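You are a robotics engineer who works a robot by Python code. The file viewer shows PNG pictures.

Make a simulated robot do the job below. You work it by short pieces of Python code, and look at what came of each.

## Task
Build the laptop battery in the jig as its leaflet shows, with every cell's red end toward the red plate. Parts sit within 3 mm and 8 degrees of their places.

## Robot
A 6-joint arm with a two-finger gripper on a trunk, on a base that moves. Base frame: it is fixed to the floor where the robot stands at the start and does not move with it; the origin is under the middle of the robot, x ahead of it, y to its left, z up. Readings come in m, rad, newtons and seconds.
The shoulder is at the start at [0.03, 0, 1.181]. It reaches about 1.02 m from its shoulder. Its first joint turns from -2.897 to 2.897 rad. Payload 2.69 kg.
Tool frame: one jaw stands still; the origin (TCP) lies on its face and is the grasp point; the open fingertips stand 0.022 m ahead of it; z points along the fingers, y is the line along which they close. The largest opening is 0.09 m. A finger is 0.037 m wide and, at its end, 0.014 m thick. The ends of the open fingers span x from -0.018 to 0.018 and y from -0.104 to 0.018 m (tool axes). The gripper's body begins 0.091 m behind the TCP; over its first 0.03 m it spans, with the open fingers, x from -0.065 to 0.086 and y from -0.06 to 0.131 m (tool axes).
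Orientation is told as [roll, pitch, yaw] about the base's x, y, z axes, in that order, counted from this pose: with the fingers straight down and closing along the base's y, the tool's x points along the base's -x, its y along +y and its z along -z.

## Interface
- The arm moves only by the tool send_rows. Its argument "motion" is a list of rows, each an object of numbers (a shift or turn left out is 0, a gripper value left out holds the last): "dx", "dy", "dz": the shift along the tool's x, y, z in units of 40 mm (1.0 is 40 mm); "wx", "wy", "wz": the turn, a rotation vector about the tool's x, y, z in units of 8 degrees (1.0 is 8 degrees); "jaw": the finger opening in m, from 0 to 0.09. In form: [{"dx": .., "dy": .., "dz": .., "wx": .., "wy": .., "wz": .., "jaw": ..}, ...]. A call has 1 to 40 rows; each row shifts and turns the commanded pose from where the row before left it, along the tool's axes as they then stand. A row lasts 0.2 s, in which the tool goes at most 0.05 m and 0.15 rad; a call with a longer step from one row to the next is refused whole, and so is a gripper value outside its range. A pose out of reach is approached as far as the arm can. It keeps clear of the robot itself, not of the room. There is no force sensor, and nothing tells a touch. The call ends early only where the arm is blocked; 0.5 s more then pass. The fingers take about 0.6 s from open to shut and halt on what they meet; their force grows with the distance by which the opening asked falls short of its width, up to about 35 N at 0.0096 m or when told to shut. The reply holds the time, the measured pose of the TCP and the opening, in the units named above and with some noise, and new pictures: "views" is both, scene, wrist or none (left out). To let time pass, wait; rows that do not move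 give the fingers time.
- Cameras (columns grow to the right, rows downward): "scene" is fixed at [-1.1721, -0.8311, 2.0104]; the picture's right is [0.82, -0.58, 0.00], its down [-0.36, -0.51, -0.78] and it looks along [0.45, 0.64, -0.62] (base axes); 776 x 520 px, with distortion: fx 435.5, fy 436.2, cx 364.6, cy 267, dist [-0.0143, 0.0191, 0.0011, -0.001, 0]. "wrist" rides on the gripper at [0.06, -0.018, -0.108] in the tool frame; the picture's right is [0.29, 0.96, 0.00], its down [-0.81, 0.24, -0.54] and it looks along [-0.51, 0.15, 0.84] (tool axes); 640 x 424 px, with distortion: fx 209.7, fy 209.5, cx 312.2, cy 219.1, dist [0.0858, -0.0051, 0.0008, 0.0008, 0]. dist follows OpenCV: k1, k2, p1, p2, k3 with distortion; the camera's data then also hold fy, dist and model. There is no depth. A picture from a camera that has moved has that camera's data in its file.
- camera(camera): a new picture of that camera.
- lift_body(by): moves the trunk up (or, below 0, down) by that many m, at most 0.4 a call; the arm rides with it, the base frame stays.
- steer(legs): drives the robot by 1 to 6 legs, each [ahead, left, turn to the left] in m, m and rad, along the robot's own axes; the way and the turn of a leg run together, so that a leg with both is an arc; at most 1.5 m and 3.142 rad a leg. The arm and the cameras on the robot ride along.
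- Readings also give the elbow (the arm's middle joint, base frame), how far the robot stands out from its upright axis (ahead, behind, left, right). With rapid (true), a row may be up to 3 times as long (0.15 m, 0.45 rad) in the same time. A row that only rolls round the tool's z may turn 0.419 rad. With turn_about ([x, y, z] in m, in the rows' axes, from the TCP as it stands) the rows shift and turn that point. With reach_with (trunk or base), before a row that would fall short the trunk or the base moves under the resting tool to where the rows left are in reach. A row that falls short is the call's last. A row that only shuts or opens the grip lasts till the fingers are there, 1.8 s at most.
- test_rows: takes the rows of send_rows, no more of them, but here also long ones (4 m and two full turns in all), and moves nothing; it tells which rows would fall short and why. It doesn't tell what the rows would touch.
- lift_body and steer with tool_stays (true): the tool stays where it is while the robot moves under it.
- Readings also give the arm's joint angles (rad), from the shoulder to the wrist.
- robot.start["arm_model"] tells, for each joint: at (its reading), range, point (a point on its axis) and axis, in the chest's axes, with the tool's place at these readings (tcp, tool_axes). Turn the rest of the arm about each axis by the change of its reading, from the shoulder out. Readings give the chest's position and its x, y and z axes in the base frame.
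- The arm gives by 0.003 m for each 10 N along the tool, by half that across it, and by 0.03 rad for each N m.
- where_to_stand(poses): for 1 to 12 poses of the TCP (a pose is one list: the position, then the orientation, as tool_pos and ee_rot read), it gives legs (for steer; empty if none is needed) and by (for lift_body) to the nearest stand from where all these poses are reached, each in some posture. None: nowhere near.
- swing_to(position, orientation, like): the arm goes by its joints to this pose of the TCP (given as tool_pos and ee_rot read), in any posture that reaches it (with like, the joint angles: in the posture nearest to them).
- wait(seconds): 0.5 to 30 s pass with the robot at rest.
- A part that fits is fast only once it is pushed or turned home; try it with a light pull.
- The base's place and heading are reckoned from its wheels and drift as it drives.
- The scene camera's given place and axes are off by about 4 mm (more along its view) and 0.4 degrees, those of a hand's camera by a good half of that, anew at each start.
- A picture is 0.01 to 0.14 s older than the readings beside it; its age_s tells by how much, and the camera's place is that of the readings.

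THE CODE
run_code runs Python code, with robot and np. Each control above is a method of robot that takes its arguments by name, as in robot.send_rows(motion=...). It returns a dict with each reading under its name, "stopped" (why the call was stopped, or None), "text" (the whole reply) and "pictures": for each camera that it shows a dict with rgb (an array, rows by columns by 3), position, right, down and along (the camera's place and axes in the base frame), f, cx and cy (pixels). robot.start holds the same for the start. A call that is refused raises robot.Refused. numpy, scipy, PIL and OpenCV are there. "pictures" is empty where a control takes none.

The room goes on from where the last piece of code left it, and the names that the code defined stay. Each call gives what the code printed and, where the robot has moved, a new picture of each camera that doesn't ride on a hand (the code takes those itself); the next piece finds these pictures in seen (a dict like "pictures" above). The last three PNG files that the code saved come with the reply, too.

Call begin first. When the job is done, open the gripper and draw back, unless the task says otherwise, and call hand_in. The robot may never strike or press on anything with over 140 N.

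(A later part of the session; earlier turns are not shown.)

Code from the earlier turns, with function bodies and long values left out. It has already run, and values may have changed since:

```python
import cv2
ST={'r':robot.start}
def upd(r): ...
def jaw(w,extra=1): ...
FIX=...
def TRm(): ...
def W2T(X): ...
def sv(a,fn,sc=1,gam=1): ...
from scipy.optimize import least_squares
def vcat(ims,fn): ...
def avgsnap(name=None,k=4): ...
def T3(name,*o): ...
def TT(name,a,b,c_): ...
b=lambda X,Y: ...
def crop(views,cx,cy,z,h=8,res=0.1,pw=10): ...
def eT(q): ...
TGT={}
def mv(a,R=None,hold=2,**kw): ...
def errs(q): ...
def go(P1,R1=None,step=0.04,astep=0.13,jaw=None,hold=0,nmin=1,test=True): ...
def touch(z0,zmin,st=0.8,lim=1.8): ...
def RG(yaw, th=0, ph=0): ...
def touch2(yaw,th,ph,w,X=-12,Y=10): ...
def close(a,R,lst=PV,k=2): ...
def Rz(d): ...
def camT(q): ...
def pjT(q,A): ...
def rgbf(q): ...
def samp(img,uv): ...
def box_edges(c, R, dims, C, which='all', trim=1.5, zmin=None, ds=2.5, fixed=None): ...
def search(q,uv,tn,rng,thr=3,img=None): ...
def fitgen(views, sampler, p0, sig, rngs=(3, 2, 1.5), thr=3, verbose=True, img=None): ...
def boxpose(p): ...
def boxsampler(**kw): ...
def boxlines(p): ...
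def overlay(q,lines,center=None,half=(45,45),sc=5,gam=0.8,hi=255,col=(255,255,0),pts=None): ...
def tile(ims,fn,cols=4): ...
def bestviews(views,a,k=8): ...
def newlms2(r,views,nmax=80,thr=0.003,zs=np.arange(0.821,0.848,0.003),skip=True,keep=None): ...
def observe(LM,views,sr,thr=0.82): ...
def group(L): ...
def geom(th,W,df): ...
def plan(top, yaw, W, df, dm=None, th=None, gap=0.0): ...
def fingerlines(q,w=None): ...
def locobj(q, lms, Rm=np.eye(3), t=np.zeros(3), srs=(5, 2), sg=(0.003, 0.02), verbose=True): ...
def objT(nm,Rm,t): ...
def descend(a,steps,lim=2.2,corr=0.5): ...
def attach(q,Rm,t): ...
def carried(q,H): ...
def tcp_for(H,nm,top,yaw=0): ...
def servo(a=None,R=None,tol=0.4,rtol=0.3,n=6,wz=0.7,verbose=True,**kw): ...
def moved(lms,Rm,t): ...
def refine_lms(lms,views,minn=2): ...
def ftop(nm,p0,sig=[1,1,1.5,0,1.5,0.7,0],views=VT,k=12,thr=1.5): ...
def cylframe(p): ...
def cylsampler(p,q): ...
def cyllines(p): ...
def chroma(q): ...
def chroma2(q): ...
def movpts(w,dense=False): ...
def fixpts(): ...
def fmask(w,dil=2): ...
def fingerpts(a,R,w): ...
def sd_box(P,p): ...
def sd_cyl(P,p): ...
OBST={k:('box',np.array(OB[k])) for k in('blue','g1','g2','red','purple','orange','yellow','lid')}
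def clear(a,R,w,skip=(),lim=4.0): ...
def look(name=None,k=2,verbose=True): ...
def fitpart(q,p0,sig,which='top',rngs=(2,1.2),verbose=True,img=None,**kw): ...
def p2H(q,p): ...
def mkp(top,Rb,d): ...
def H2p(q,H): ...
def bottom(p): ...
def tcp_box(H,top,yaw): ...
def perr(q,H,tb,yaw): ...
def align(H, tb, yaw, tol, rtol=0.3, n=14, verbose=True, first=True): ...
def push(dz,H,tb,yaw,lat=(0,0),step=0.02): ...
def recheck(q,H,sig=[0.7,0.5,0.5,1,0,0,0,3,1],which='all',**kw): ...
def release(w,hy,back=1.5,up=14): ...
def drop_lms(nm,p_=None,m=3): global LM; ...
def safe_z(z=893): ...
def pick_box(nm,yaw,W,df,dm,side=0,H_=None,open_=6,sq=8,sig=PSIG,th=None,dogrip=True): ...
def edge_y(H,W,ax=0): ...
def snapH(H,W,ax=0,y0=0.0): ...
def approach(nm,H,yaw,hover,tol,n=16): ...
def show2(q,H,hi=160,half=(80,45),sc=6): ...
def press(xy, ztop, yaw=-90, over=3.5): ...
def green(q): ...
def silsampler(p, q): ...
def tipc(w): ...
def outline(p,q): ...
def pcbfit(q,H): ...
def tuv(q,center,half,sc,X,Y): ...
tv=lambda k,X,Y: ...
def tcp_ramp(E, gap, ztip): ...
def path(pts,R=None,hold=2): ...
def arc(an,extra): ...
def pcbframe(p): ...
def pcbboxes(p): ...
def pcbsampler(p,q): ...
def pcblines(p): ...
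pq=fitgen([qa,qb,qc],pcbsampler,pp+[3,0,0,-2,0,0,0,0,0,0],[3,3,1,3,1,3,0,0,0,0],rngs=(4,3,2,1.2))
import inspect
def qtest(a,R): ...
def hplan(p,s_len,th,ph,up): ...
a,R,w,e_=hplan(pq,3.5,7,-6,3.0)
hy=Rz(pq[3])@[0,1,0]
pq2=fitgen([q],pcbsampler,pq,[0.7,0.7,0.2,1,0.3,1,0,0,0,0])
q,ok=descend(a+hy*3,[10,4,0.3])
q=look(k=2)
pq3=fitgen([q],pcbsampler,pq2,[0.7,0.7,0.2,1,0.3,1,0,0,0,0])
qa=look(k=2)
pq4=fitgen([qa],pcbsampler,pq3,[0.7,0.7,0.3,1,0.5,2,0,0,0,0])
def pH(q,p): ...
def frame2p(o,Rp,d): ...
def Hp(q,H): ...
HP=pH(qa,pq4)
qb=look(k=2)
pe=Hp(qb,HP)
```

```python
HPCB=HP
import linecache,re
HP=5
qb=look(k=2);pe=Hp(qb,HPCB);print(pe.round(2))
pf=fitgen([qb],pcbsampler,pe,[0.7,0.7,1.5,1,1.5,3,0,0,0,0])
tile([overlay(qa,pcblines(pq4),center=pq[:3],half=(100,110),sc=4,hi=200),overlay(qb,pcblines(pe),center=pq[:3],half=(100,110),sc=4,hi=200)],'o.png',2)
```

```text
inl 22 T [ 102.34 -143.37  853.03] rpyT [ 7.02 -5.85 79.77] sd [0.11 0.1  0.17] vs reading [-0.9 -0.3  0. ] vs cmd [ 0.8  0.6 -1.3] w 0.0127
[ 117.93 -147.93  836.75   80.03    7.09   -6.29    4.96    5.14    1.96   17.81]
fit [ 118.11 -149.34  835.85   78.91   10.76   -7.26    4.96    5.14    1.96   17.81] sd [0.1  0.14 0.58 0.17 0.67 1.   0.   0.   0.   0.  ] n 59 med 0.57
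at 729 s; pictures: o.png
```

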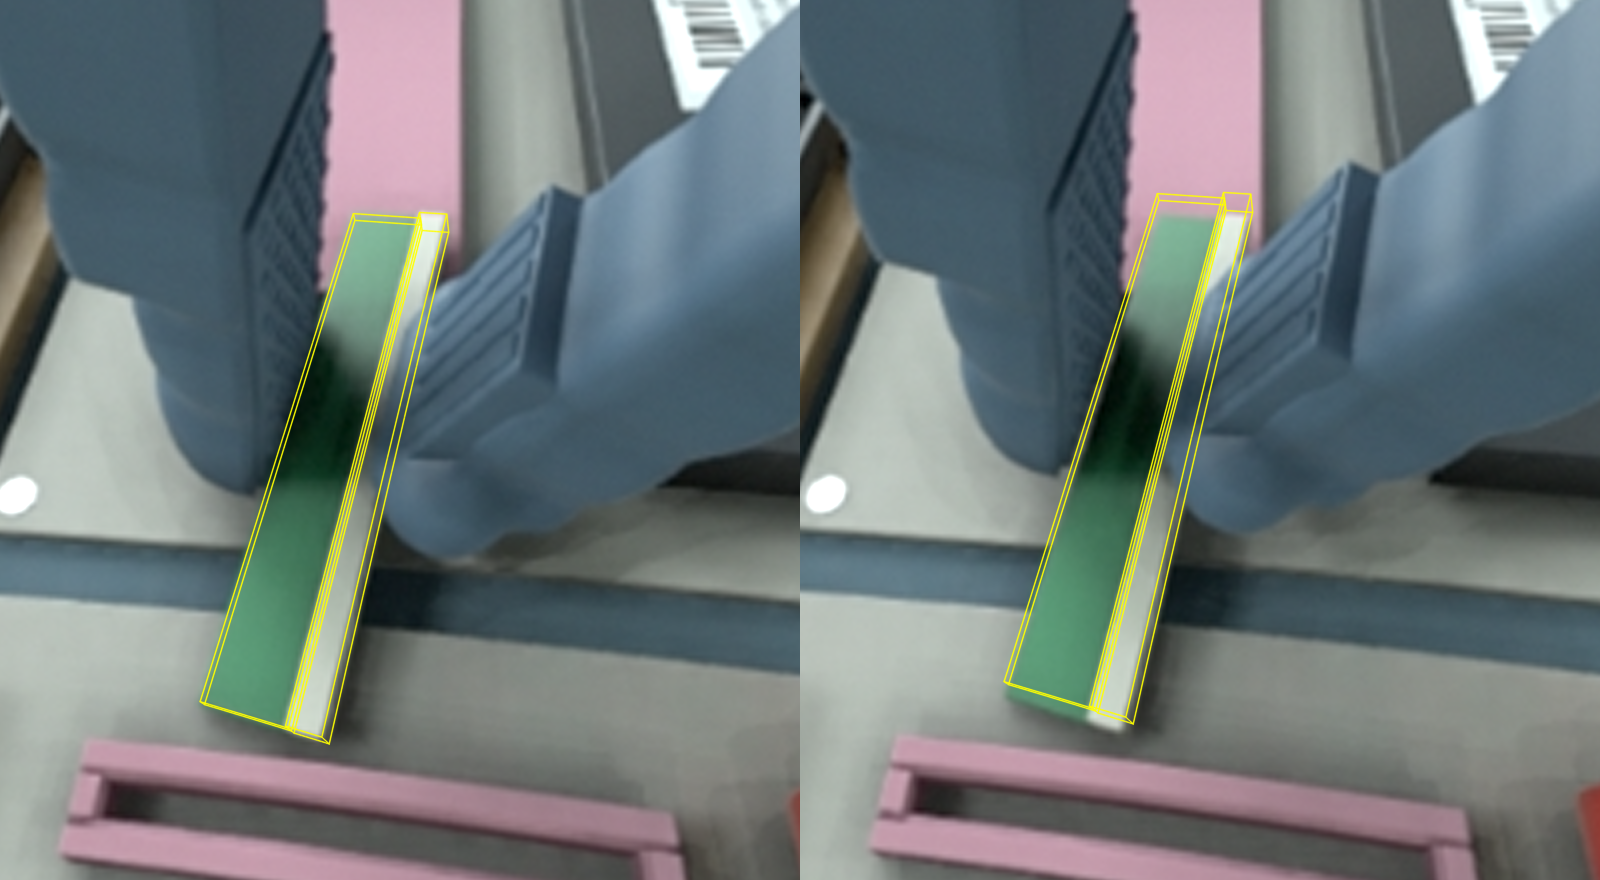

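```python
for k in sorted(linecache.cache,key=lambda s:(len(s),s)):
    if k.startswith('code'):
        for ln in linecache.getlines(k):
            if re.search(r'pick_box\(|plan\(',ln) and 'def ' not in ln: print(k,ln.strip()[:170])
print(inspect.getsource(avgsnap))
jaw(0.024,2)
q=look(k=2);pq5=fitgen([q],pcbsampler,pq4,[0.7,0.7,0.2,1,0.3,1,0,0,0,0])
a,R,w,e_=hplan(pq5,3.5,9,-5,1.2);print(a,w,e_,clear(a,R,w+8))
```

```text
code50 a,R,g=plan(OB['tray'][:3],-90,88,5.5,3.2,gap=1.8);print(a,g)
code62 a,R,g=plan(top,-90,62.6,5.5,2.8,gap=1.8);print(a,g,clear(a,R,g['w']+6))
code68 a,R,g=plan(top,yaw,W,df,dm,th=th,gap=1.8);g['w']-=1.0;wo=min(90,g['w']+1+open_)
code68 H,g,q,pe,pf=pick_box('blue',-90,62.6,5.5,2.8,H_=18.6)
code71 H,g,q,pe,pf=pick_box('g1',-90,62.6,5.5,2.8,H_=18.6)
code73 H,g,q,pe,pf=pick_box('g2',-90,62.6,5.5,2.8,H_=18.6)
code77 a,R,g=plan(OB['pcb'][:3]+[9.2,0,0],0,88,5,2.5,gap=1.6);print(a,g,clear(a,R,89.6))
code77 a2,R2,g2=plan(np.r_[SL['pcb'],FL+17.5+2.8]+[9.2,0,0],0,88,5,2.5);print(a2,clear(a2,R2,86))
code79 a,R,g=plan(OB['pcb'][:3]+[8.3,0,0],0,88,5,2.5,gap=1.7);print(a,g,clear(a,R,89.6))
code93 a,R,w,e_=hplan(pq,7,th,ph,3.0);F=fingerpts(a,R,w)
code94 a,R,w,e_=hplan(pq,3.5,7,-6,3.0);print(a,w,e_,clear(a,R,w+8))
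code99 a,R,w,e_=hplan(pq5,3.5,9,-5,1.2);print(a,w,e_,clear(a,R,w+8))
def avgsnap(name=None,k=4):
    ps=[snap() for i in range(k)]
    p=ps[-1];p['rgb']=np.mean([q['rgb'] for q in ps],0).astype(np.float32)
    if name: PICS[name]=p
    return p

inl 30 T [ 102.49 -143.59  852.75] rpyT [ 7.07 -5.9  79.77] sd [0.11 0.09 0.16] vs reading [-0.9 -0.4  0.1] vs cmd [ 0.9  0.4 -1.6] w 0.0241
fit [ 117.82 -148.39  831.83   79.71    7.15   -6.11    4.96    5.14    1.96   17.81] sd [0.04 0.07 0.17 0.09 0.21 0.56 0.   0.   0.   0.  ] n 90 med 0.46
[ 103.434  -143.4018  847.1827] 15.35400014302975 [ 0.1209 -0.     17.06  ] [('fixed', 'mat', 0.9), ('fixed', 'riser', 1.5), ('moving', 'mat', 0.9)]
at 730 s; pictures: scene
```

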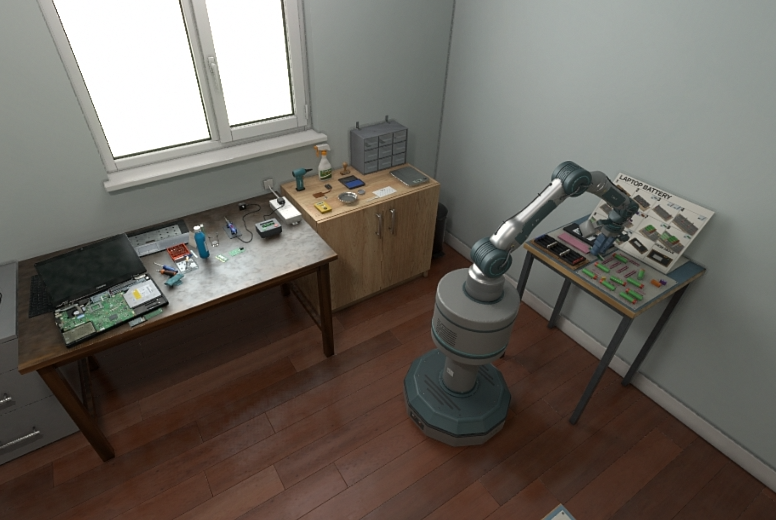

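```python
hy=Rz(pq5[3])@[0,1,0]
mv(a+hy*1.2+[0,0,4],R,step=0.003)
q=servo(a+hy*0.8,tol=0.5,n=5)
print(jaw(0.0185,1),jaw(0.0125,2))
B=[]
def shot():
    r=robot.camera(camera='wrist');upd(r);p=r['pictures']['wrist'];B.append((r.get('time'),r.get('width'),r.get('tool_pos'),p['rgb']))
shot()
mv(TGT['a']+[0,0,3.5],hold=0)
for i in range(3): shot()
for i in range(4):
    upd(robot.wait(seconds=0.5));shot()
for b in B: print(b[:3])
tile([cv2.resize(b[3][::-1,::-1][190:370,280:420],None,fx=3.5,fy=3.5,interpolation=cv2.INTER_CUBIC) for b in B],'o.png',4)
```

```text
servo 3 at [ 102.15 -143.54  847.12] err [-0.5  -0.28 -0.07] [-0.12 -0.04 -0.14] inl 41 sd [0.11 0.09 0.14] w 0.0241
0.0186 0.0163
(None, None, None)
(None, None, None)
(None, None, None)
(None, None, None)
(None, None, None)
(None, None, None)
(None, None, None)
(None, None, None)
at 738 s; pictures: scene, o.png
```

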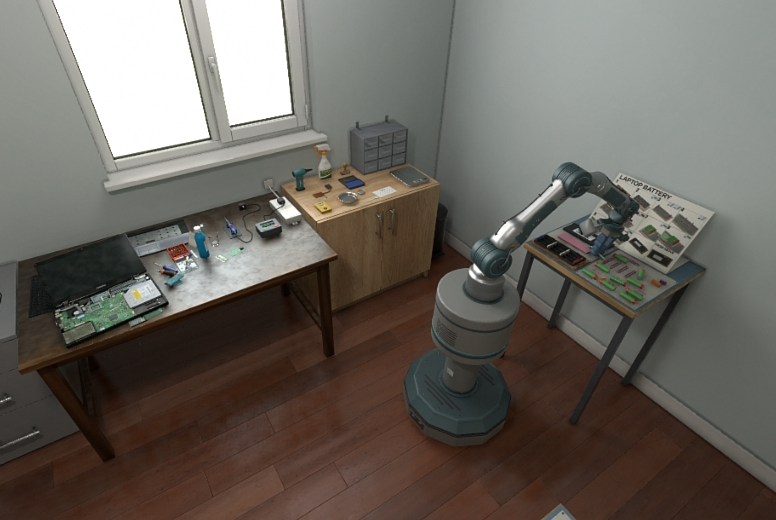

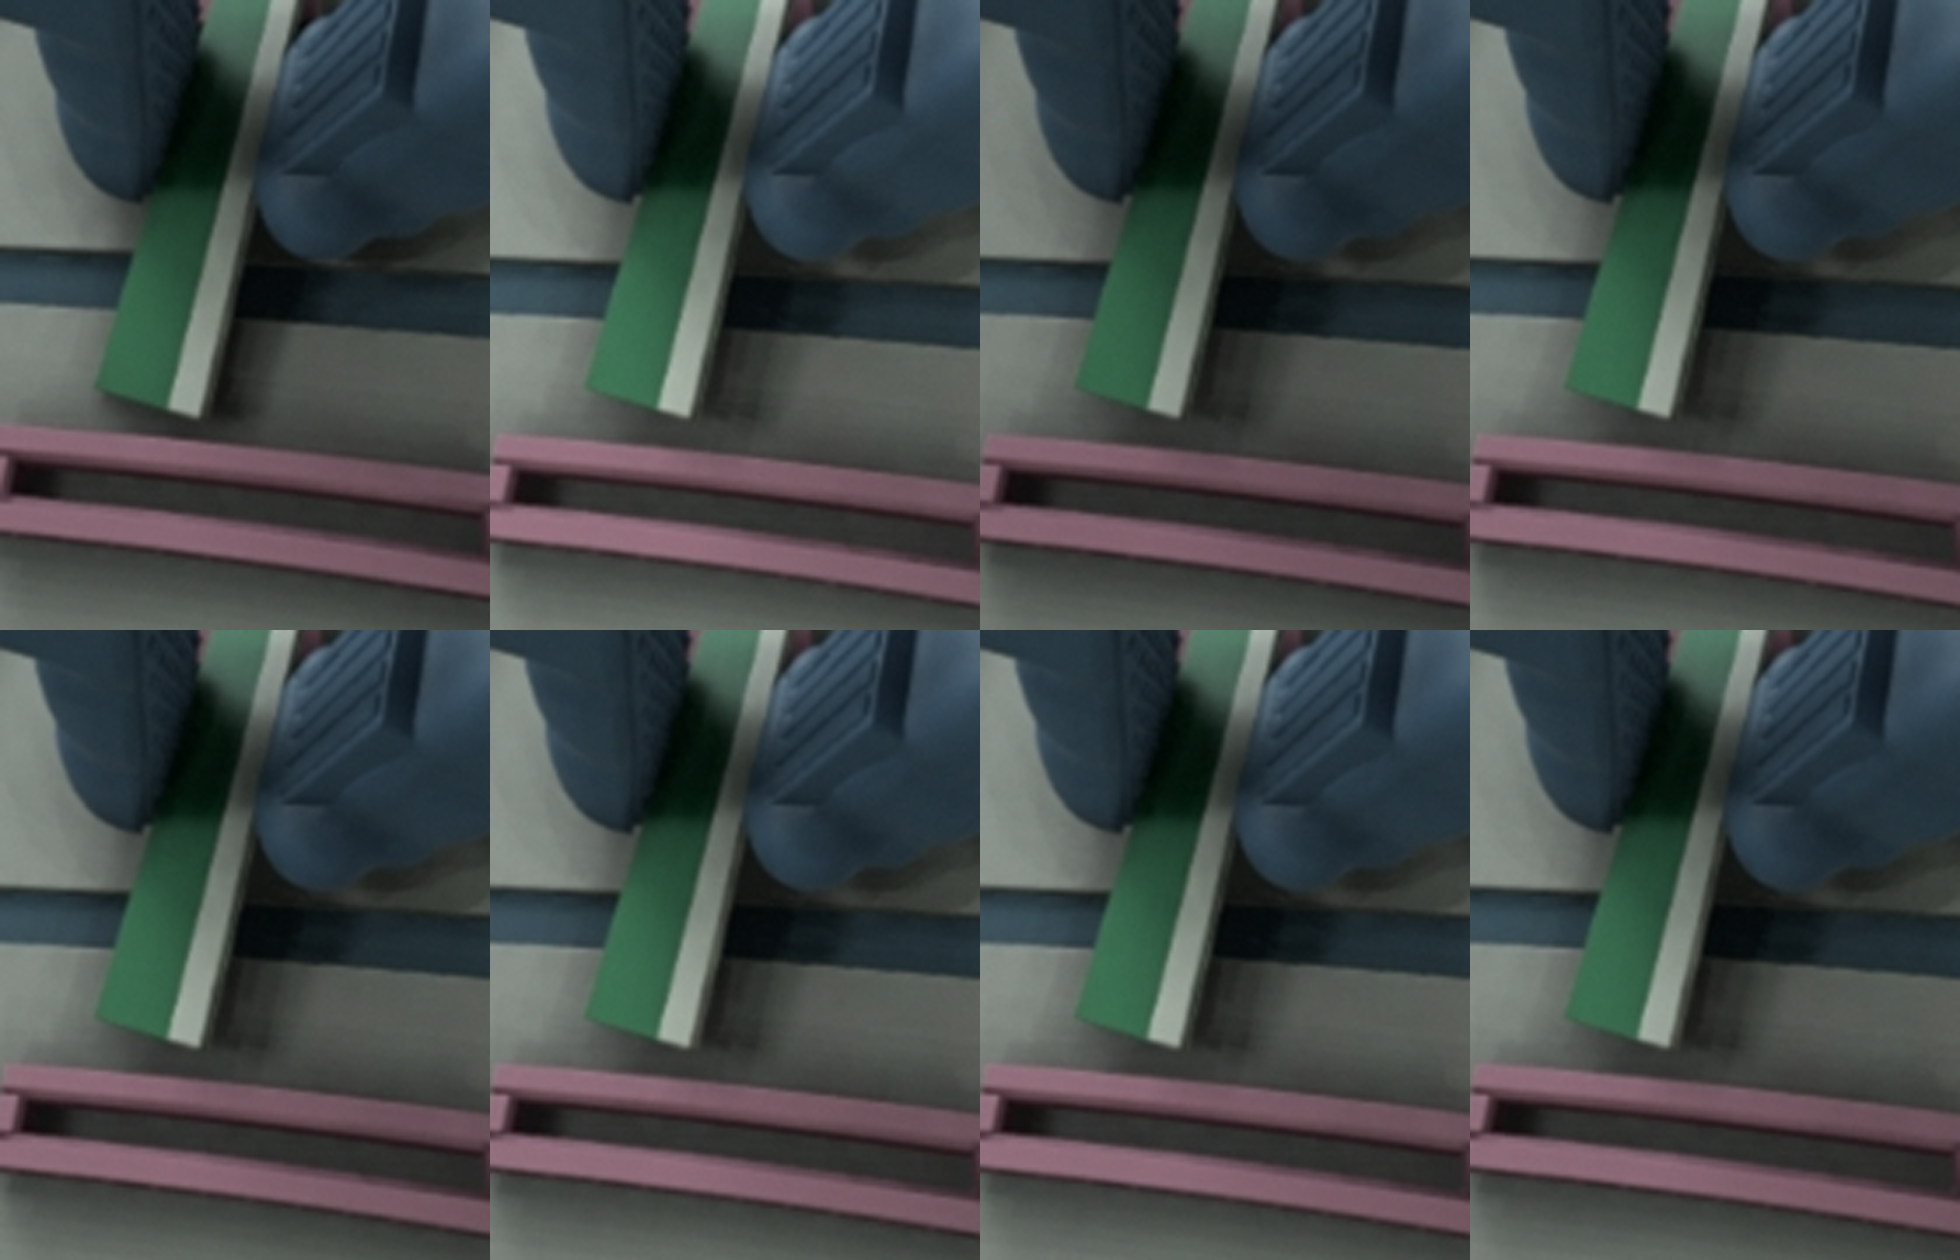

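```python
upd(robot.wait(seconds=3));shot();print(ST['r']['width'])
qb=look(k=3);p0=pq5.copy();p0[2]+=3.5;p0[0]-=0.8
pf=fitgen([qb],pcbsampler,p0,[1,1,0.6,1,0.7,3,0,0,0,0])
HPCB=pH(qb,pf);print(HPCB)
g0=cv2.cvtColor(B[0][3],cv2.COLOR_RGB2GRAY).astype(np.float32)[::-1,::-1][280:315,300:345]
for b in B[1:]:
    g1=cv2.cvtColor(b[3],cv2.COLOR_RGB2GRAY).astype(np.float32)[::-1,::-1][280:315,300:345]
    print(np.round(cv2.phaseCorrelate(g0.copy(),g1.copy())[0],2),end=' ')
tile([overlay(qb,[],center=pq[:3],half=(100,110),sc=4,hi=200),overlay(qb,pcblines(pf)+fingerlines(qb),center=pq[:3],half=(100,110),sc=4,hi=200)],'o.png',2)
```

```text
0.0163
inl 36 T [ 102.63 -142.97  850.71] rpyT [ 9.24 -4.9  78.81] sd [0.12 0.09 0.16] vs reading [-0.6  0.4  0.5] vs cmd [ 0.4 -0.9 -1.1] w 0.0163
fit [ 117.49 -148.62  836.19   79.1     7.42   -6.45    4.96    5.14    1.96   17.81] sd [0.06 0.09 0.32 0.1  0.35 0.63 0.   0.   0.   0.  ] n 80 med 0.21
{'t': array([  3.8846, -17.7617,  11.5419]), 'R': array([[-0.999 ,  0.0443,  0.0001],
       [ 0.0121,  0.2697,  0.9629],
       [-0.0426, -0.9619,  0.27  ]]), 'd': array([ 4.9603,  5.1423,  1.9649, 17.8083])}
[ 0.24 -0.22] [ 0.37 -0.18] [ 0.21 -0.2 ] [ 0.27 -0.25] [ 0.35 -0.2 ] [ 0.09 -0.27] [ 0.29 -0.25] [ 0.32 -0.18]
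at 741 s; pictures: scene, o.png
```

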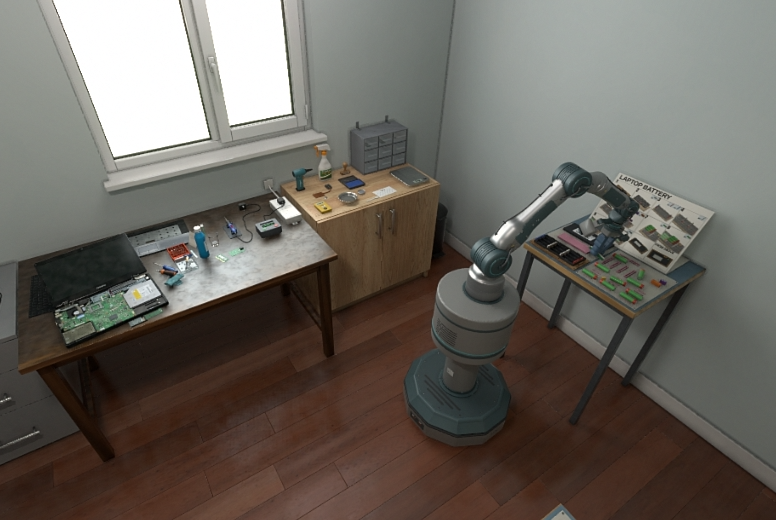

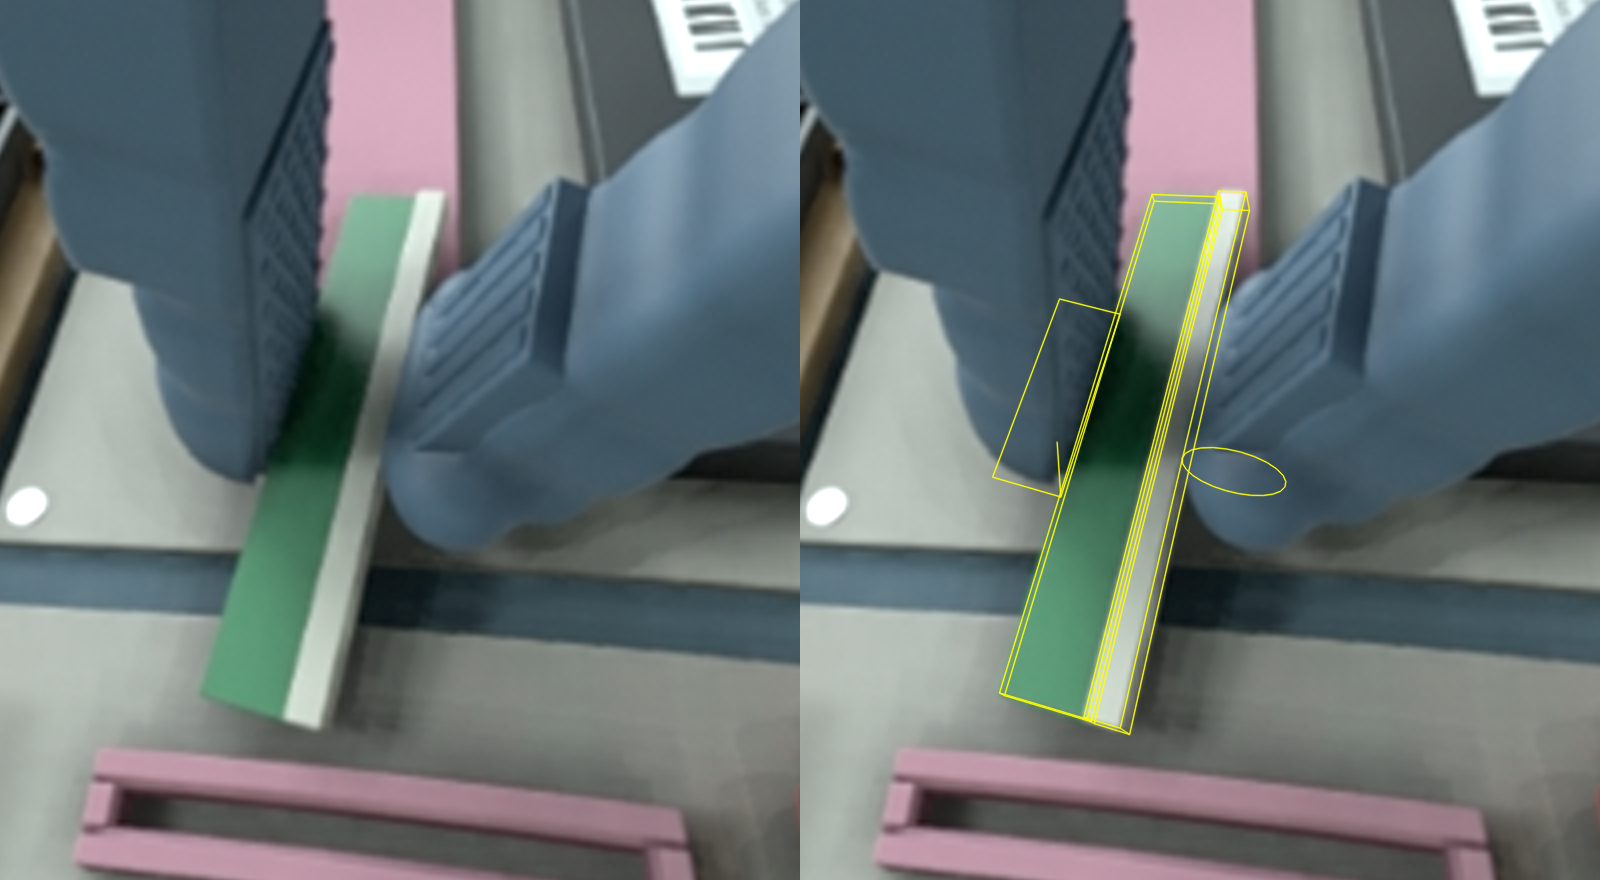

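```python
def tcp_pcb(H,p):
    o,Rp=pcbframe(p);Rt=Rp@H['R'].T;return o-Rt@H['t'],TRm()@Rt
ptar=np.r_[76.2-4.2+17.7,-45,836.6,90,0,-6.4,pq[6:]]
a,R=tcp_pcb(HPCB,ptar);print(a,clear(a,R,16.3),clear(a,R,24))
F=fingerpts(a,R,16.3);print({k:v[v[:,2].argmin()].round(1) for k,v in F.items()})
mv([TGT['a'][0],TGT['a'][1],861],step=0.004,hold=0);print(ST['r']['width'])
mv([a[0],a[1],861],R,step=0.008,astep=0.04);print(ST['r']['width'])
q=servo(a+[0,0,7],tol=0.7,n=4,step=0.003)
q=look(k=2);pe=Hp(q,HPCB);print(pe.round(2));pf=fitgen([q],pcbsampler,pe,[0.5,0.5,0.3,1,0.5,2,0,0,0,0])
tile([overlay(q,[],center=pe[:3],half=(100,110),sc=4,hi=200),overlay(q,pcblines(pe)+boxlines(np.r_[OBST['riser'][1],0,0][:9]),center=pe[:3],half=(100,110),sc=4,hi=200)],'o.png',2)
```

```text
[ 74.0496 -40.4131 850.6644] [('moving', 'riser', -1.6)] [('moving', 'riser', -4.4)]
{'fixed': array([ 70.6, -22.9, 828.2]), 'moving': array([ 97.9, -22.9, 830.7])}
0.0163
0.0126
servo 1 at [ 74.1  -40.08 857.97] err [0.05 0.33 0.3 ] [ 0.08 -0.17  0.3 ] inl 99 sd [0.07 0.04 0.04] w 0.0126
inl 99 T [ 74.1  -40.09 857.97] rpyT [ 9.09  2.44 90.  ] sd [0.07 0.04 0.04] vs reading [-0.6 -0.2  0.6] vs cmd [ 1.  -1.3 -1.1] w 0.0126
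[ 89.82 -44.58 843.95  90.3    0.08  -6.57   4.96   5.14   1.96  17.81]
fit [ 89.99 -44.01 843.89  89.82   0.1   -5.04   4.96   5.14   1.96  17.81] sd [0.14 0.12 0.28 0.26 0.44 1.54 0.   0.   0.   0.  ] n 35 med 0.77
at 747 s; pictures: scene, o.png
```

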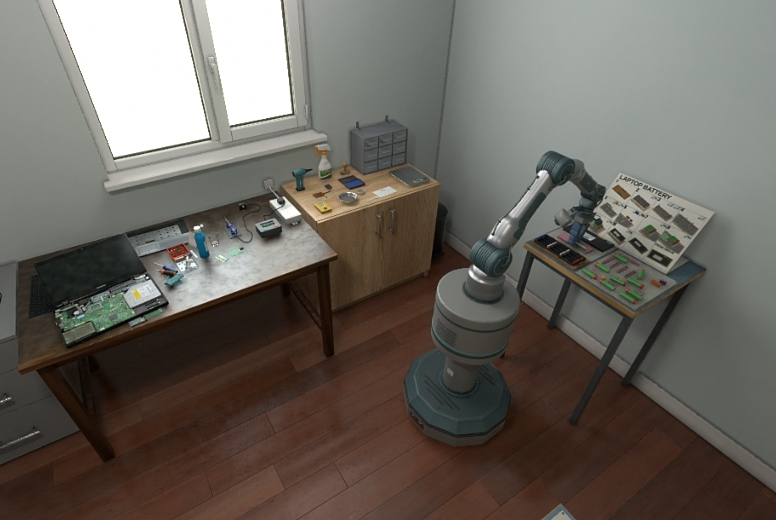

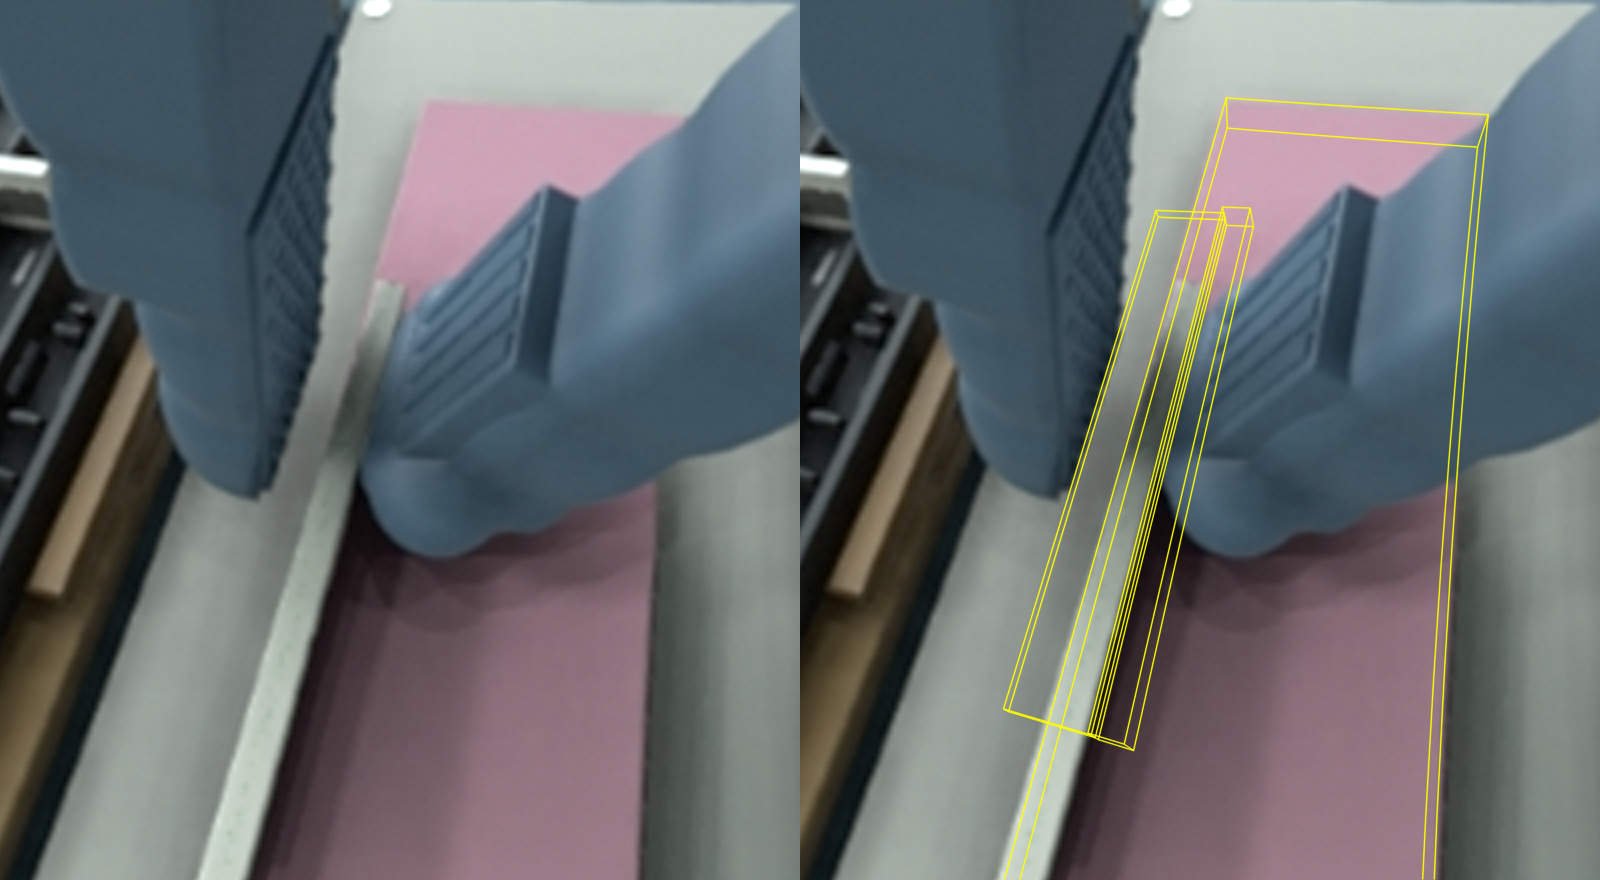

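```python
sv(q['rgb'][::-1,::-1],'w.png',2.5,0.75)
print(W2T(camT(q)[0]*1e-3) if False else camT(q)[0])
```

```text
[107.8546 -97.0157 964.6171]
at 747 s; pictures: w.png
```

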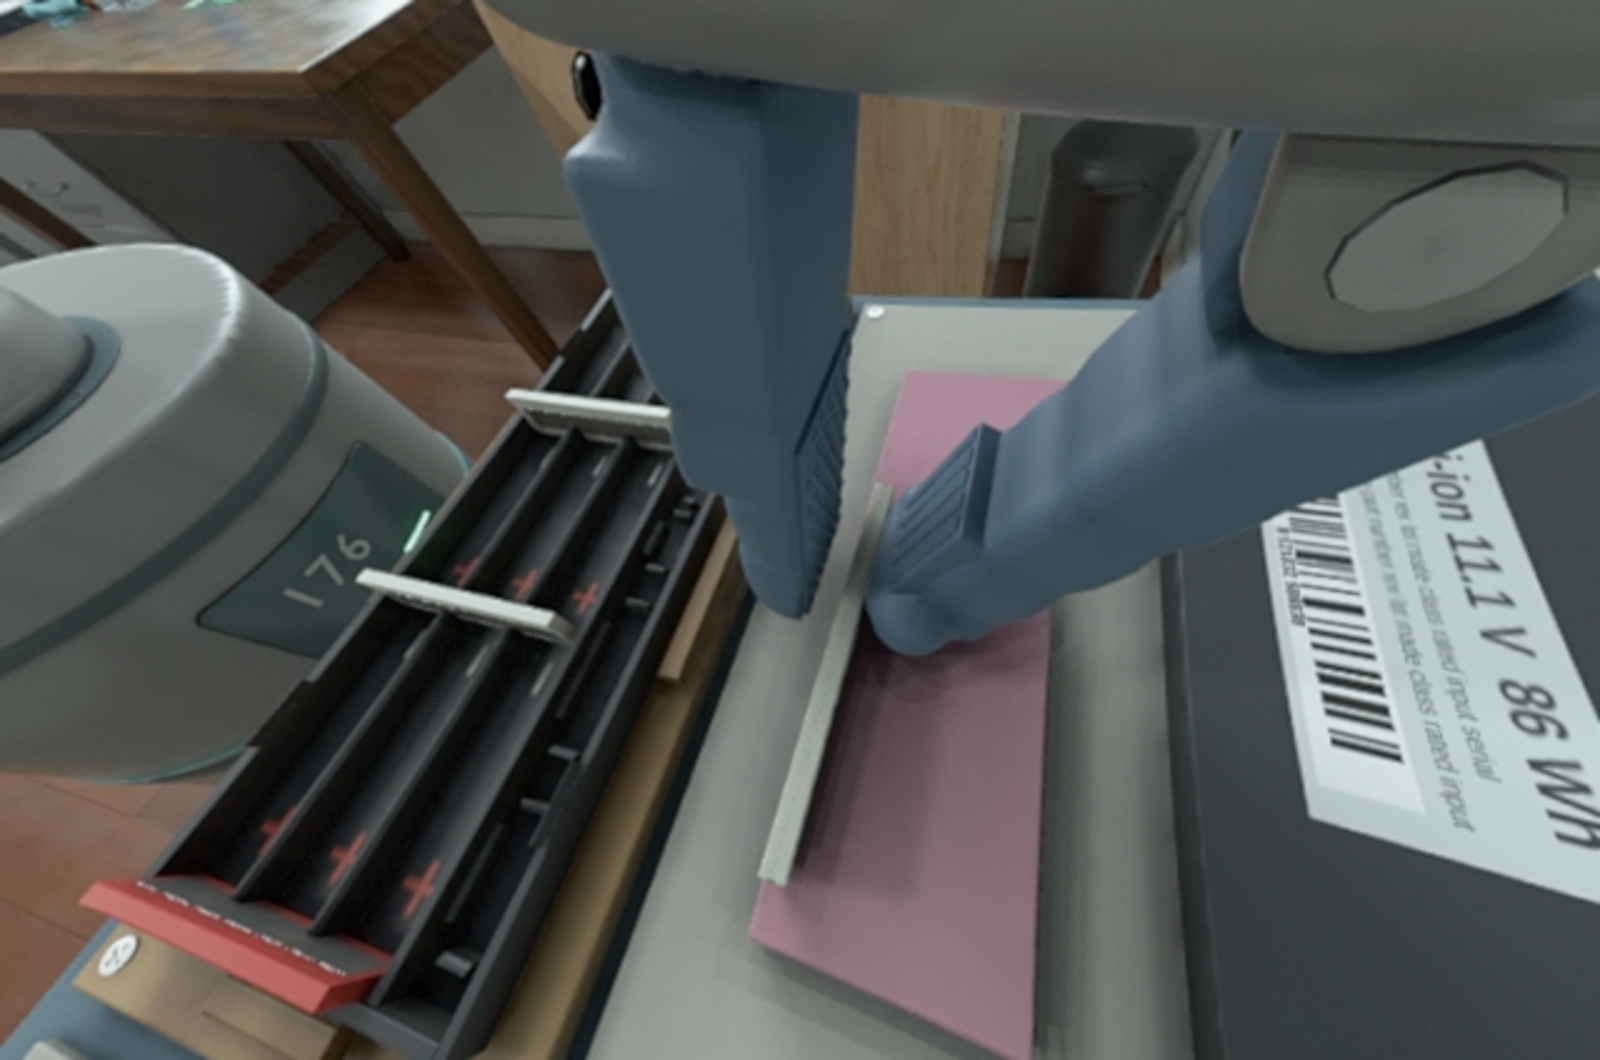

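```python
V=[q]
mv(TGT['a']+[0,0,22],step=0.006);jaw(0.05,2)
close([30,-50,880],RG(90,5),V);close([95,-20,885],RG(90,10),V)
p0=np.r_[79,-58,840.3,90,0,-75,pq[6:]]
tile([overlay(v,L,center=p0[:3],half=(90,110),sc=3,hi=200) for L in([],pcblines(p0)) for v in V],'o.png',3)
```

```text
1 131 [0.07 0.05 0.06] [ 30.5 -50.  879.7] [ 0.5 -0.  -0.3]
2 113 [0.07 0.04 0.05] [ 91.8 -19.9 883.1] [-3.2  0.1 -1.9]
at 752 s; pictures: scene, o.png
```

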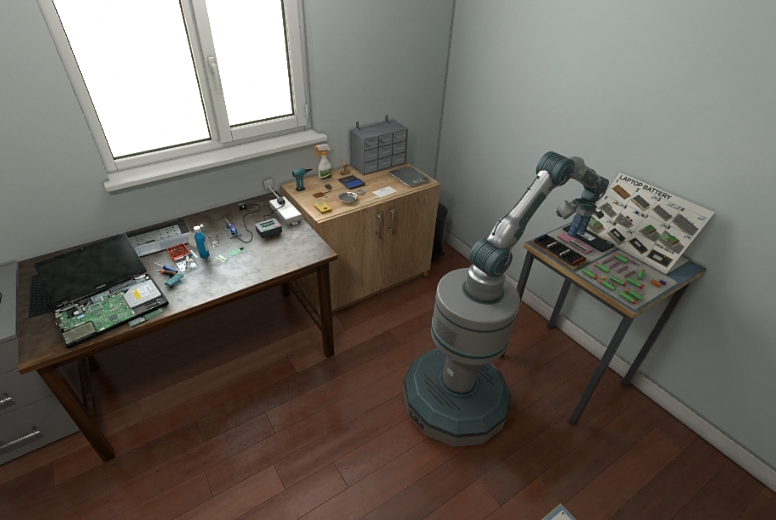

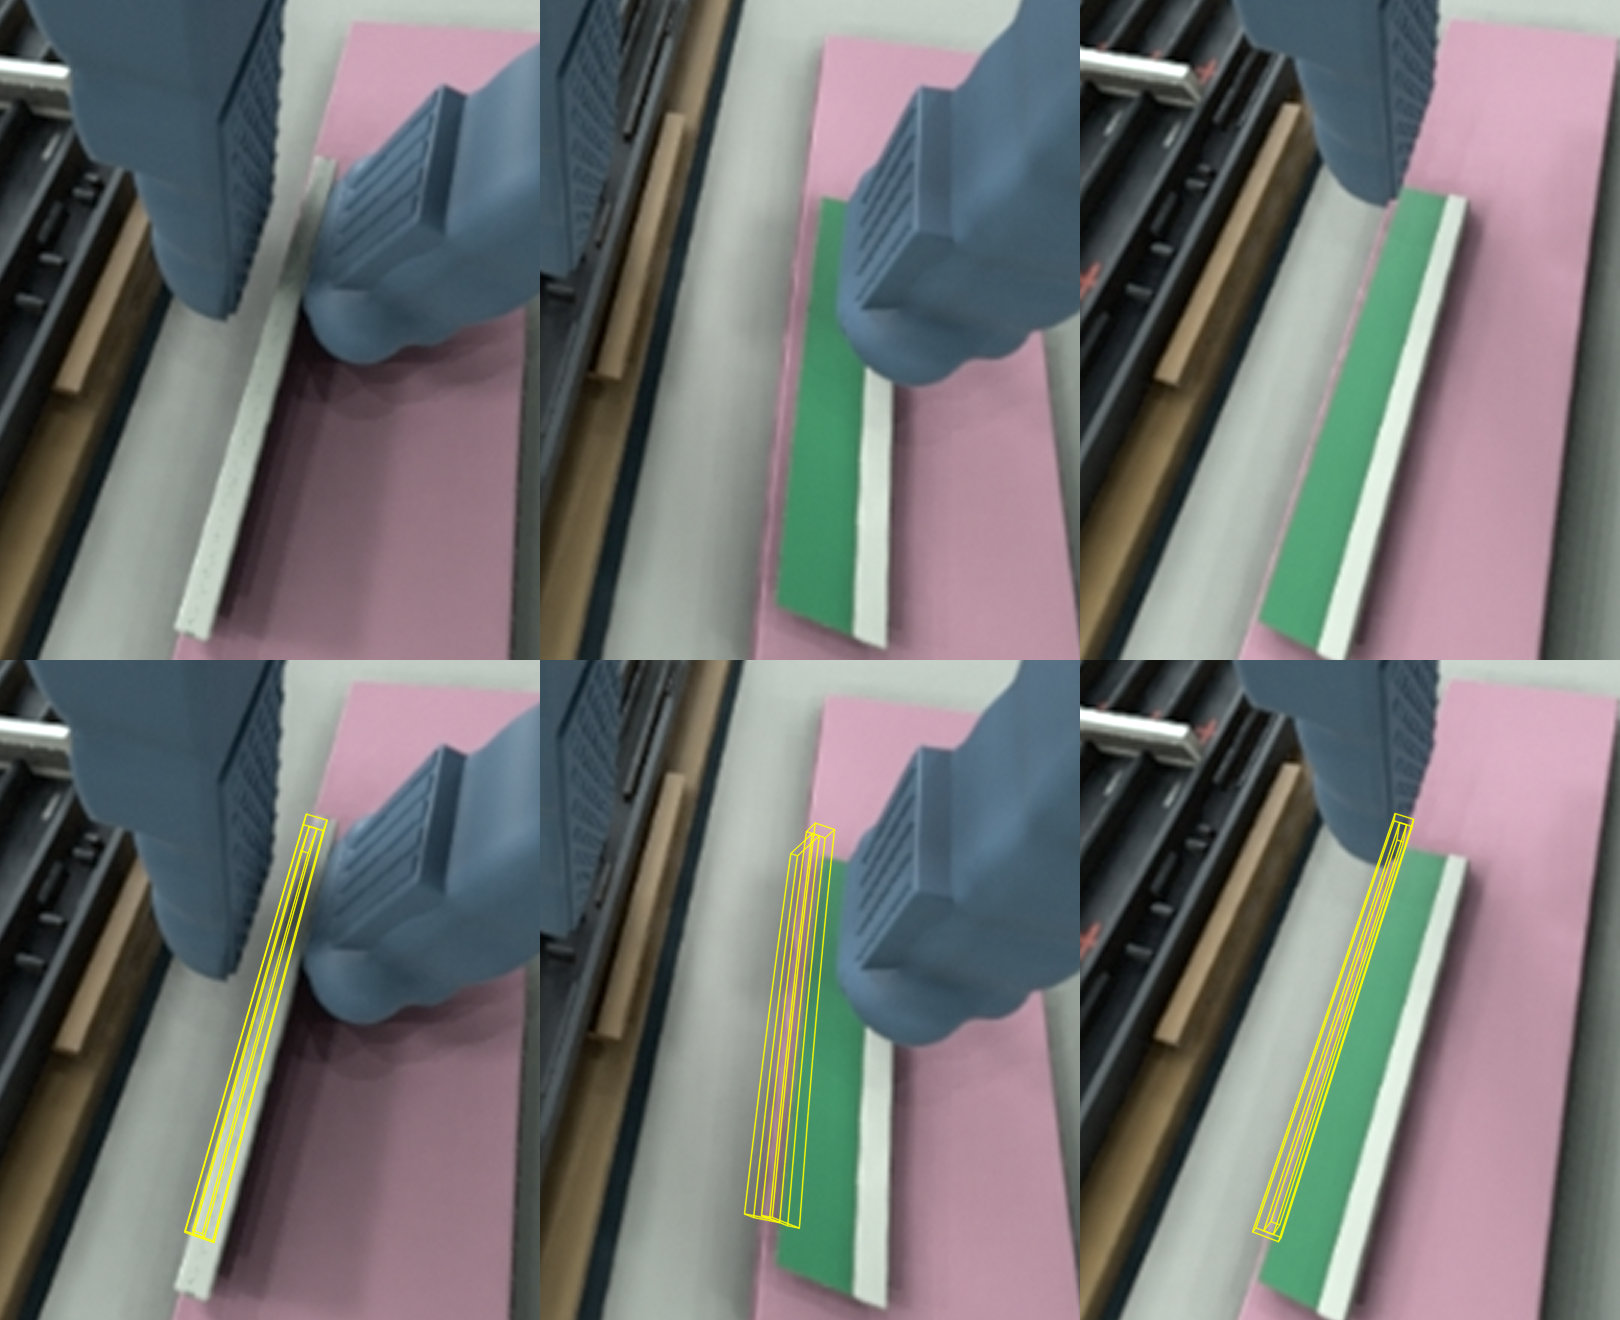

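```python
p0=np.r_[95.3,-60,834.9,90,0,-6,pq[6:]]
pr=fitgen(V[1:],pcbsampler,p0,[3,3,0.3,2,0.3,2,0,0,0,0],rngs=(6,4,2,1.5))
tile([overlay(v,pcblines(pr),center=pr[:3],half=(90,120),sc=4,hi=200) for v in V[1:]],'o.png',2)
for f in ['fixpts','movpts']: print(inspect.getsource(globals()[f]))
print(FIX*1e3 if np.abs(FIX).max()<1 else FIX)
```

```text
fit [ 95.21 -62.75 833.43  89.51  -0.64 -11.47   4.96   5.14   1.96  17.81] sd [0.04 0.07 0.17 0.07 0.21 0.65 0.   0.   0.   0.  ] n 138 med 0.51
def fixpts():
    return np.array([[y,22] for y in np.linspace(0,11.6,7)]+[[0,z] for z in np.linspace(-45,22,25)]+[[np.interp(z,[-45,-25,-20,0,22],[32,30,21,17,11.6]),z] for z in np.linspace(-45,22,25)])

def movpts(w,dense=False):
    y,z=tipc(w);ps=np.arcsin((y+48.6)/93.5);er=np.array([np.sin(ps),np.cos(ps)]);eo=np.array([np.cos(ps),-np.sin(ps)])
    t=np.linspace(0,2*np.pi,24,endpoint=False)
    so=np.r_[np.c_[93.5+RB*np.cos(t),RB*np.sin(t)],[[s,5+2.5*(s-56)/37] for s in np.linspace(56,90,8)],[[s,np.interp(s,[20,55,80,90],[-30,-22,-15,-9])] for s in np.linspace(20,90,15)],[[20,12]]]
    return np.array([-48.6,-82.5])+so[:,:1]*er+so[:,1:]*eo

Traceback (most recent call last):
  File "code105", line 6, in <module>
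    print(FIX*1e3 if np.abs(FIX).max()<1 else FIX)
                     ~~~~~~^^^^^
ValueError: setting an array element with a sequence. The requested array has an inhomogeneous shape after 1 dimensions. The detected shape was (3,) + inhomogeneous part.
at 752 s; pictures: o.png
```

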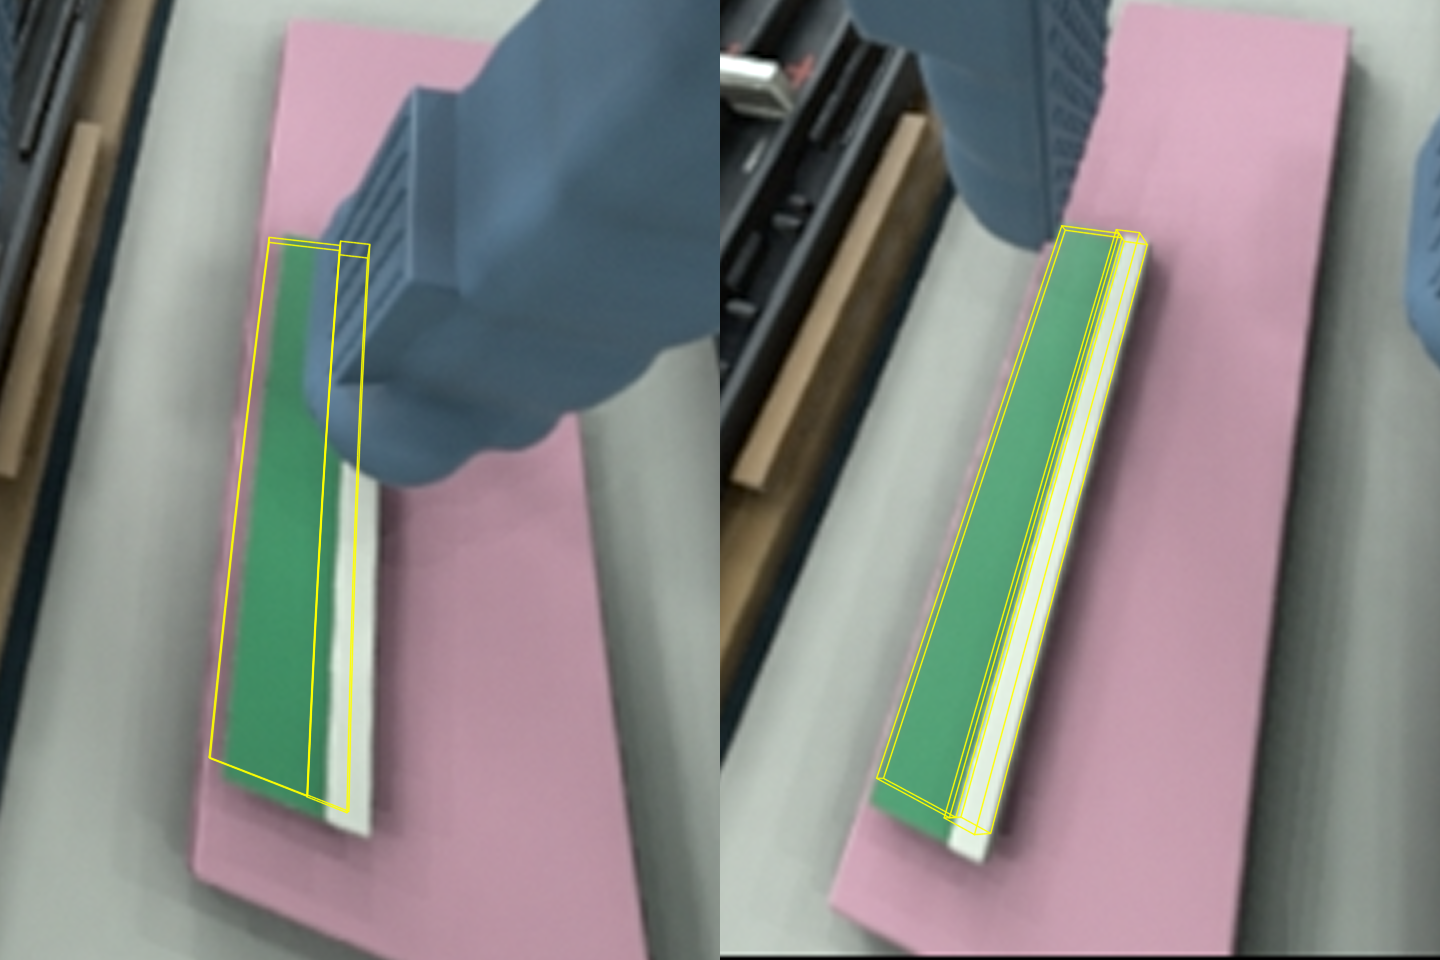

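```python
def ov2uv(q,center,half,sc,xy):
    uv0=pjT(q,center)[0] if pjT(q,center).ndim>1 else pjT(q,center)
    u0=int(round(uv0[0]))-half[0];v0=int(round(uv0[1]))-half[1]
    x=2*half[0]*sc-1-xy[0];y=2*half[1]*sc-1-xy[1]
    return np.array([u0+(x+0.5)/sc-0.5,v0+(y+0.5)/sc-0.5])
def tri(views,uvs,X0):
    s=least_squares(lambda X:np.concatenate([np.ravel(pjT(v,X))-u for v,u in zip(views,uvs)]),X0);return s.x.round(2),np.abs(s.fun).max().round(2)
for p1,p2 in(((371,835),(262,861)),((224,775),(150,801)),((283,236),(342,226)),((195,872),(112,905))):
    print(tri(V[1:],[ov2uv(V[1],pr[:3],(90,120),4,p1),ov2uv(V[2],pr[:3],(90,120),4,p2)],pr[:3]))
```

```text
(array([  96.6 , -108.32,  838.13]), np.float64(0.07))
(array([  78.81, -108.16,  835.85]), np.float64(0.18))
(array([ 79.8 , -20.85, 835.57]), np.float64(0.04))
(array([  76.82, -119.4 ,  831.56]), np.float64(0.26))
at 752 s; pictures: none, as the robot has not moved
```

```python
p0=np.r_[97.2,-64.6,835.4,89.35,0,-2.5,pq[6:]]
pr=fitgen(V[1:],pcbsampler,p0,[1,1,0.7,1,0.3,2,0,0,0,0],rngs=(2,1.5,1.2))
tile([overlay(v,pcblines(pr),center=pr[:3],half=(90,120),sc=4,hi=200) for v in V[1:]],'o.png',2)
a_=V[0]['rgb'][::-1,::-1][150:400,260:440];sv(a_,'w.png',5,0.55)
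```

```text
fit [ 97.21 -64.69 835.36  89.1   -0.15  -1.06   4.96   5.14   1.96  17.81] sd [0.03 0.04 0.13 0.06 0.16 0.63 0.   0.   0.   0.  ] n 150 med 0.46
at 752 s; pictures: o.png, w.png
```

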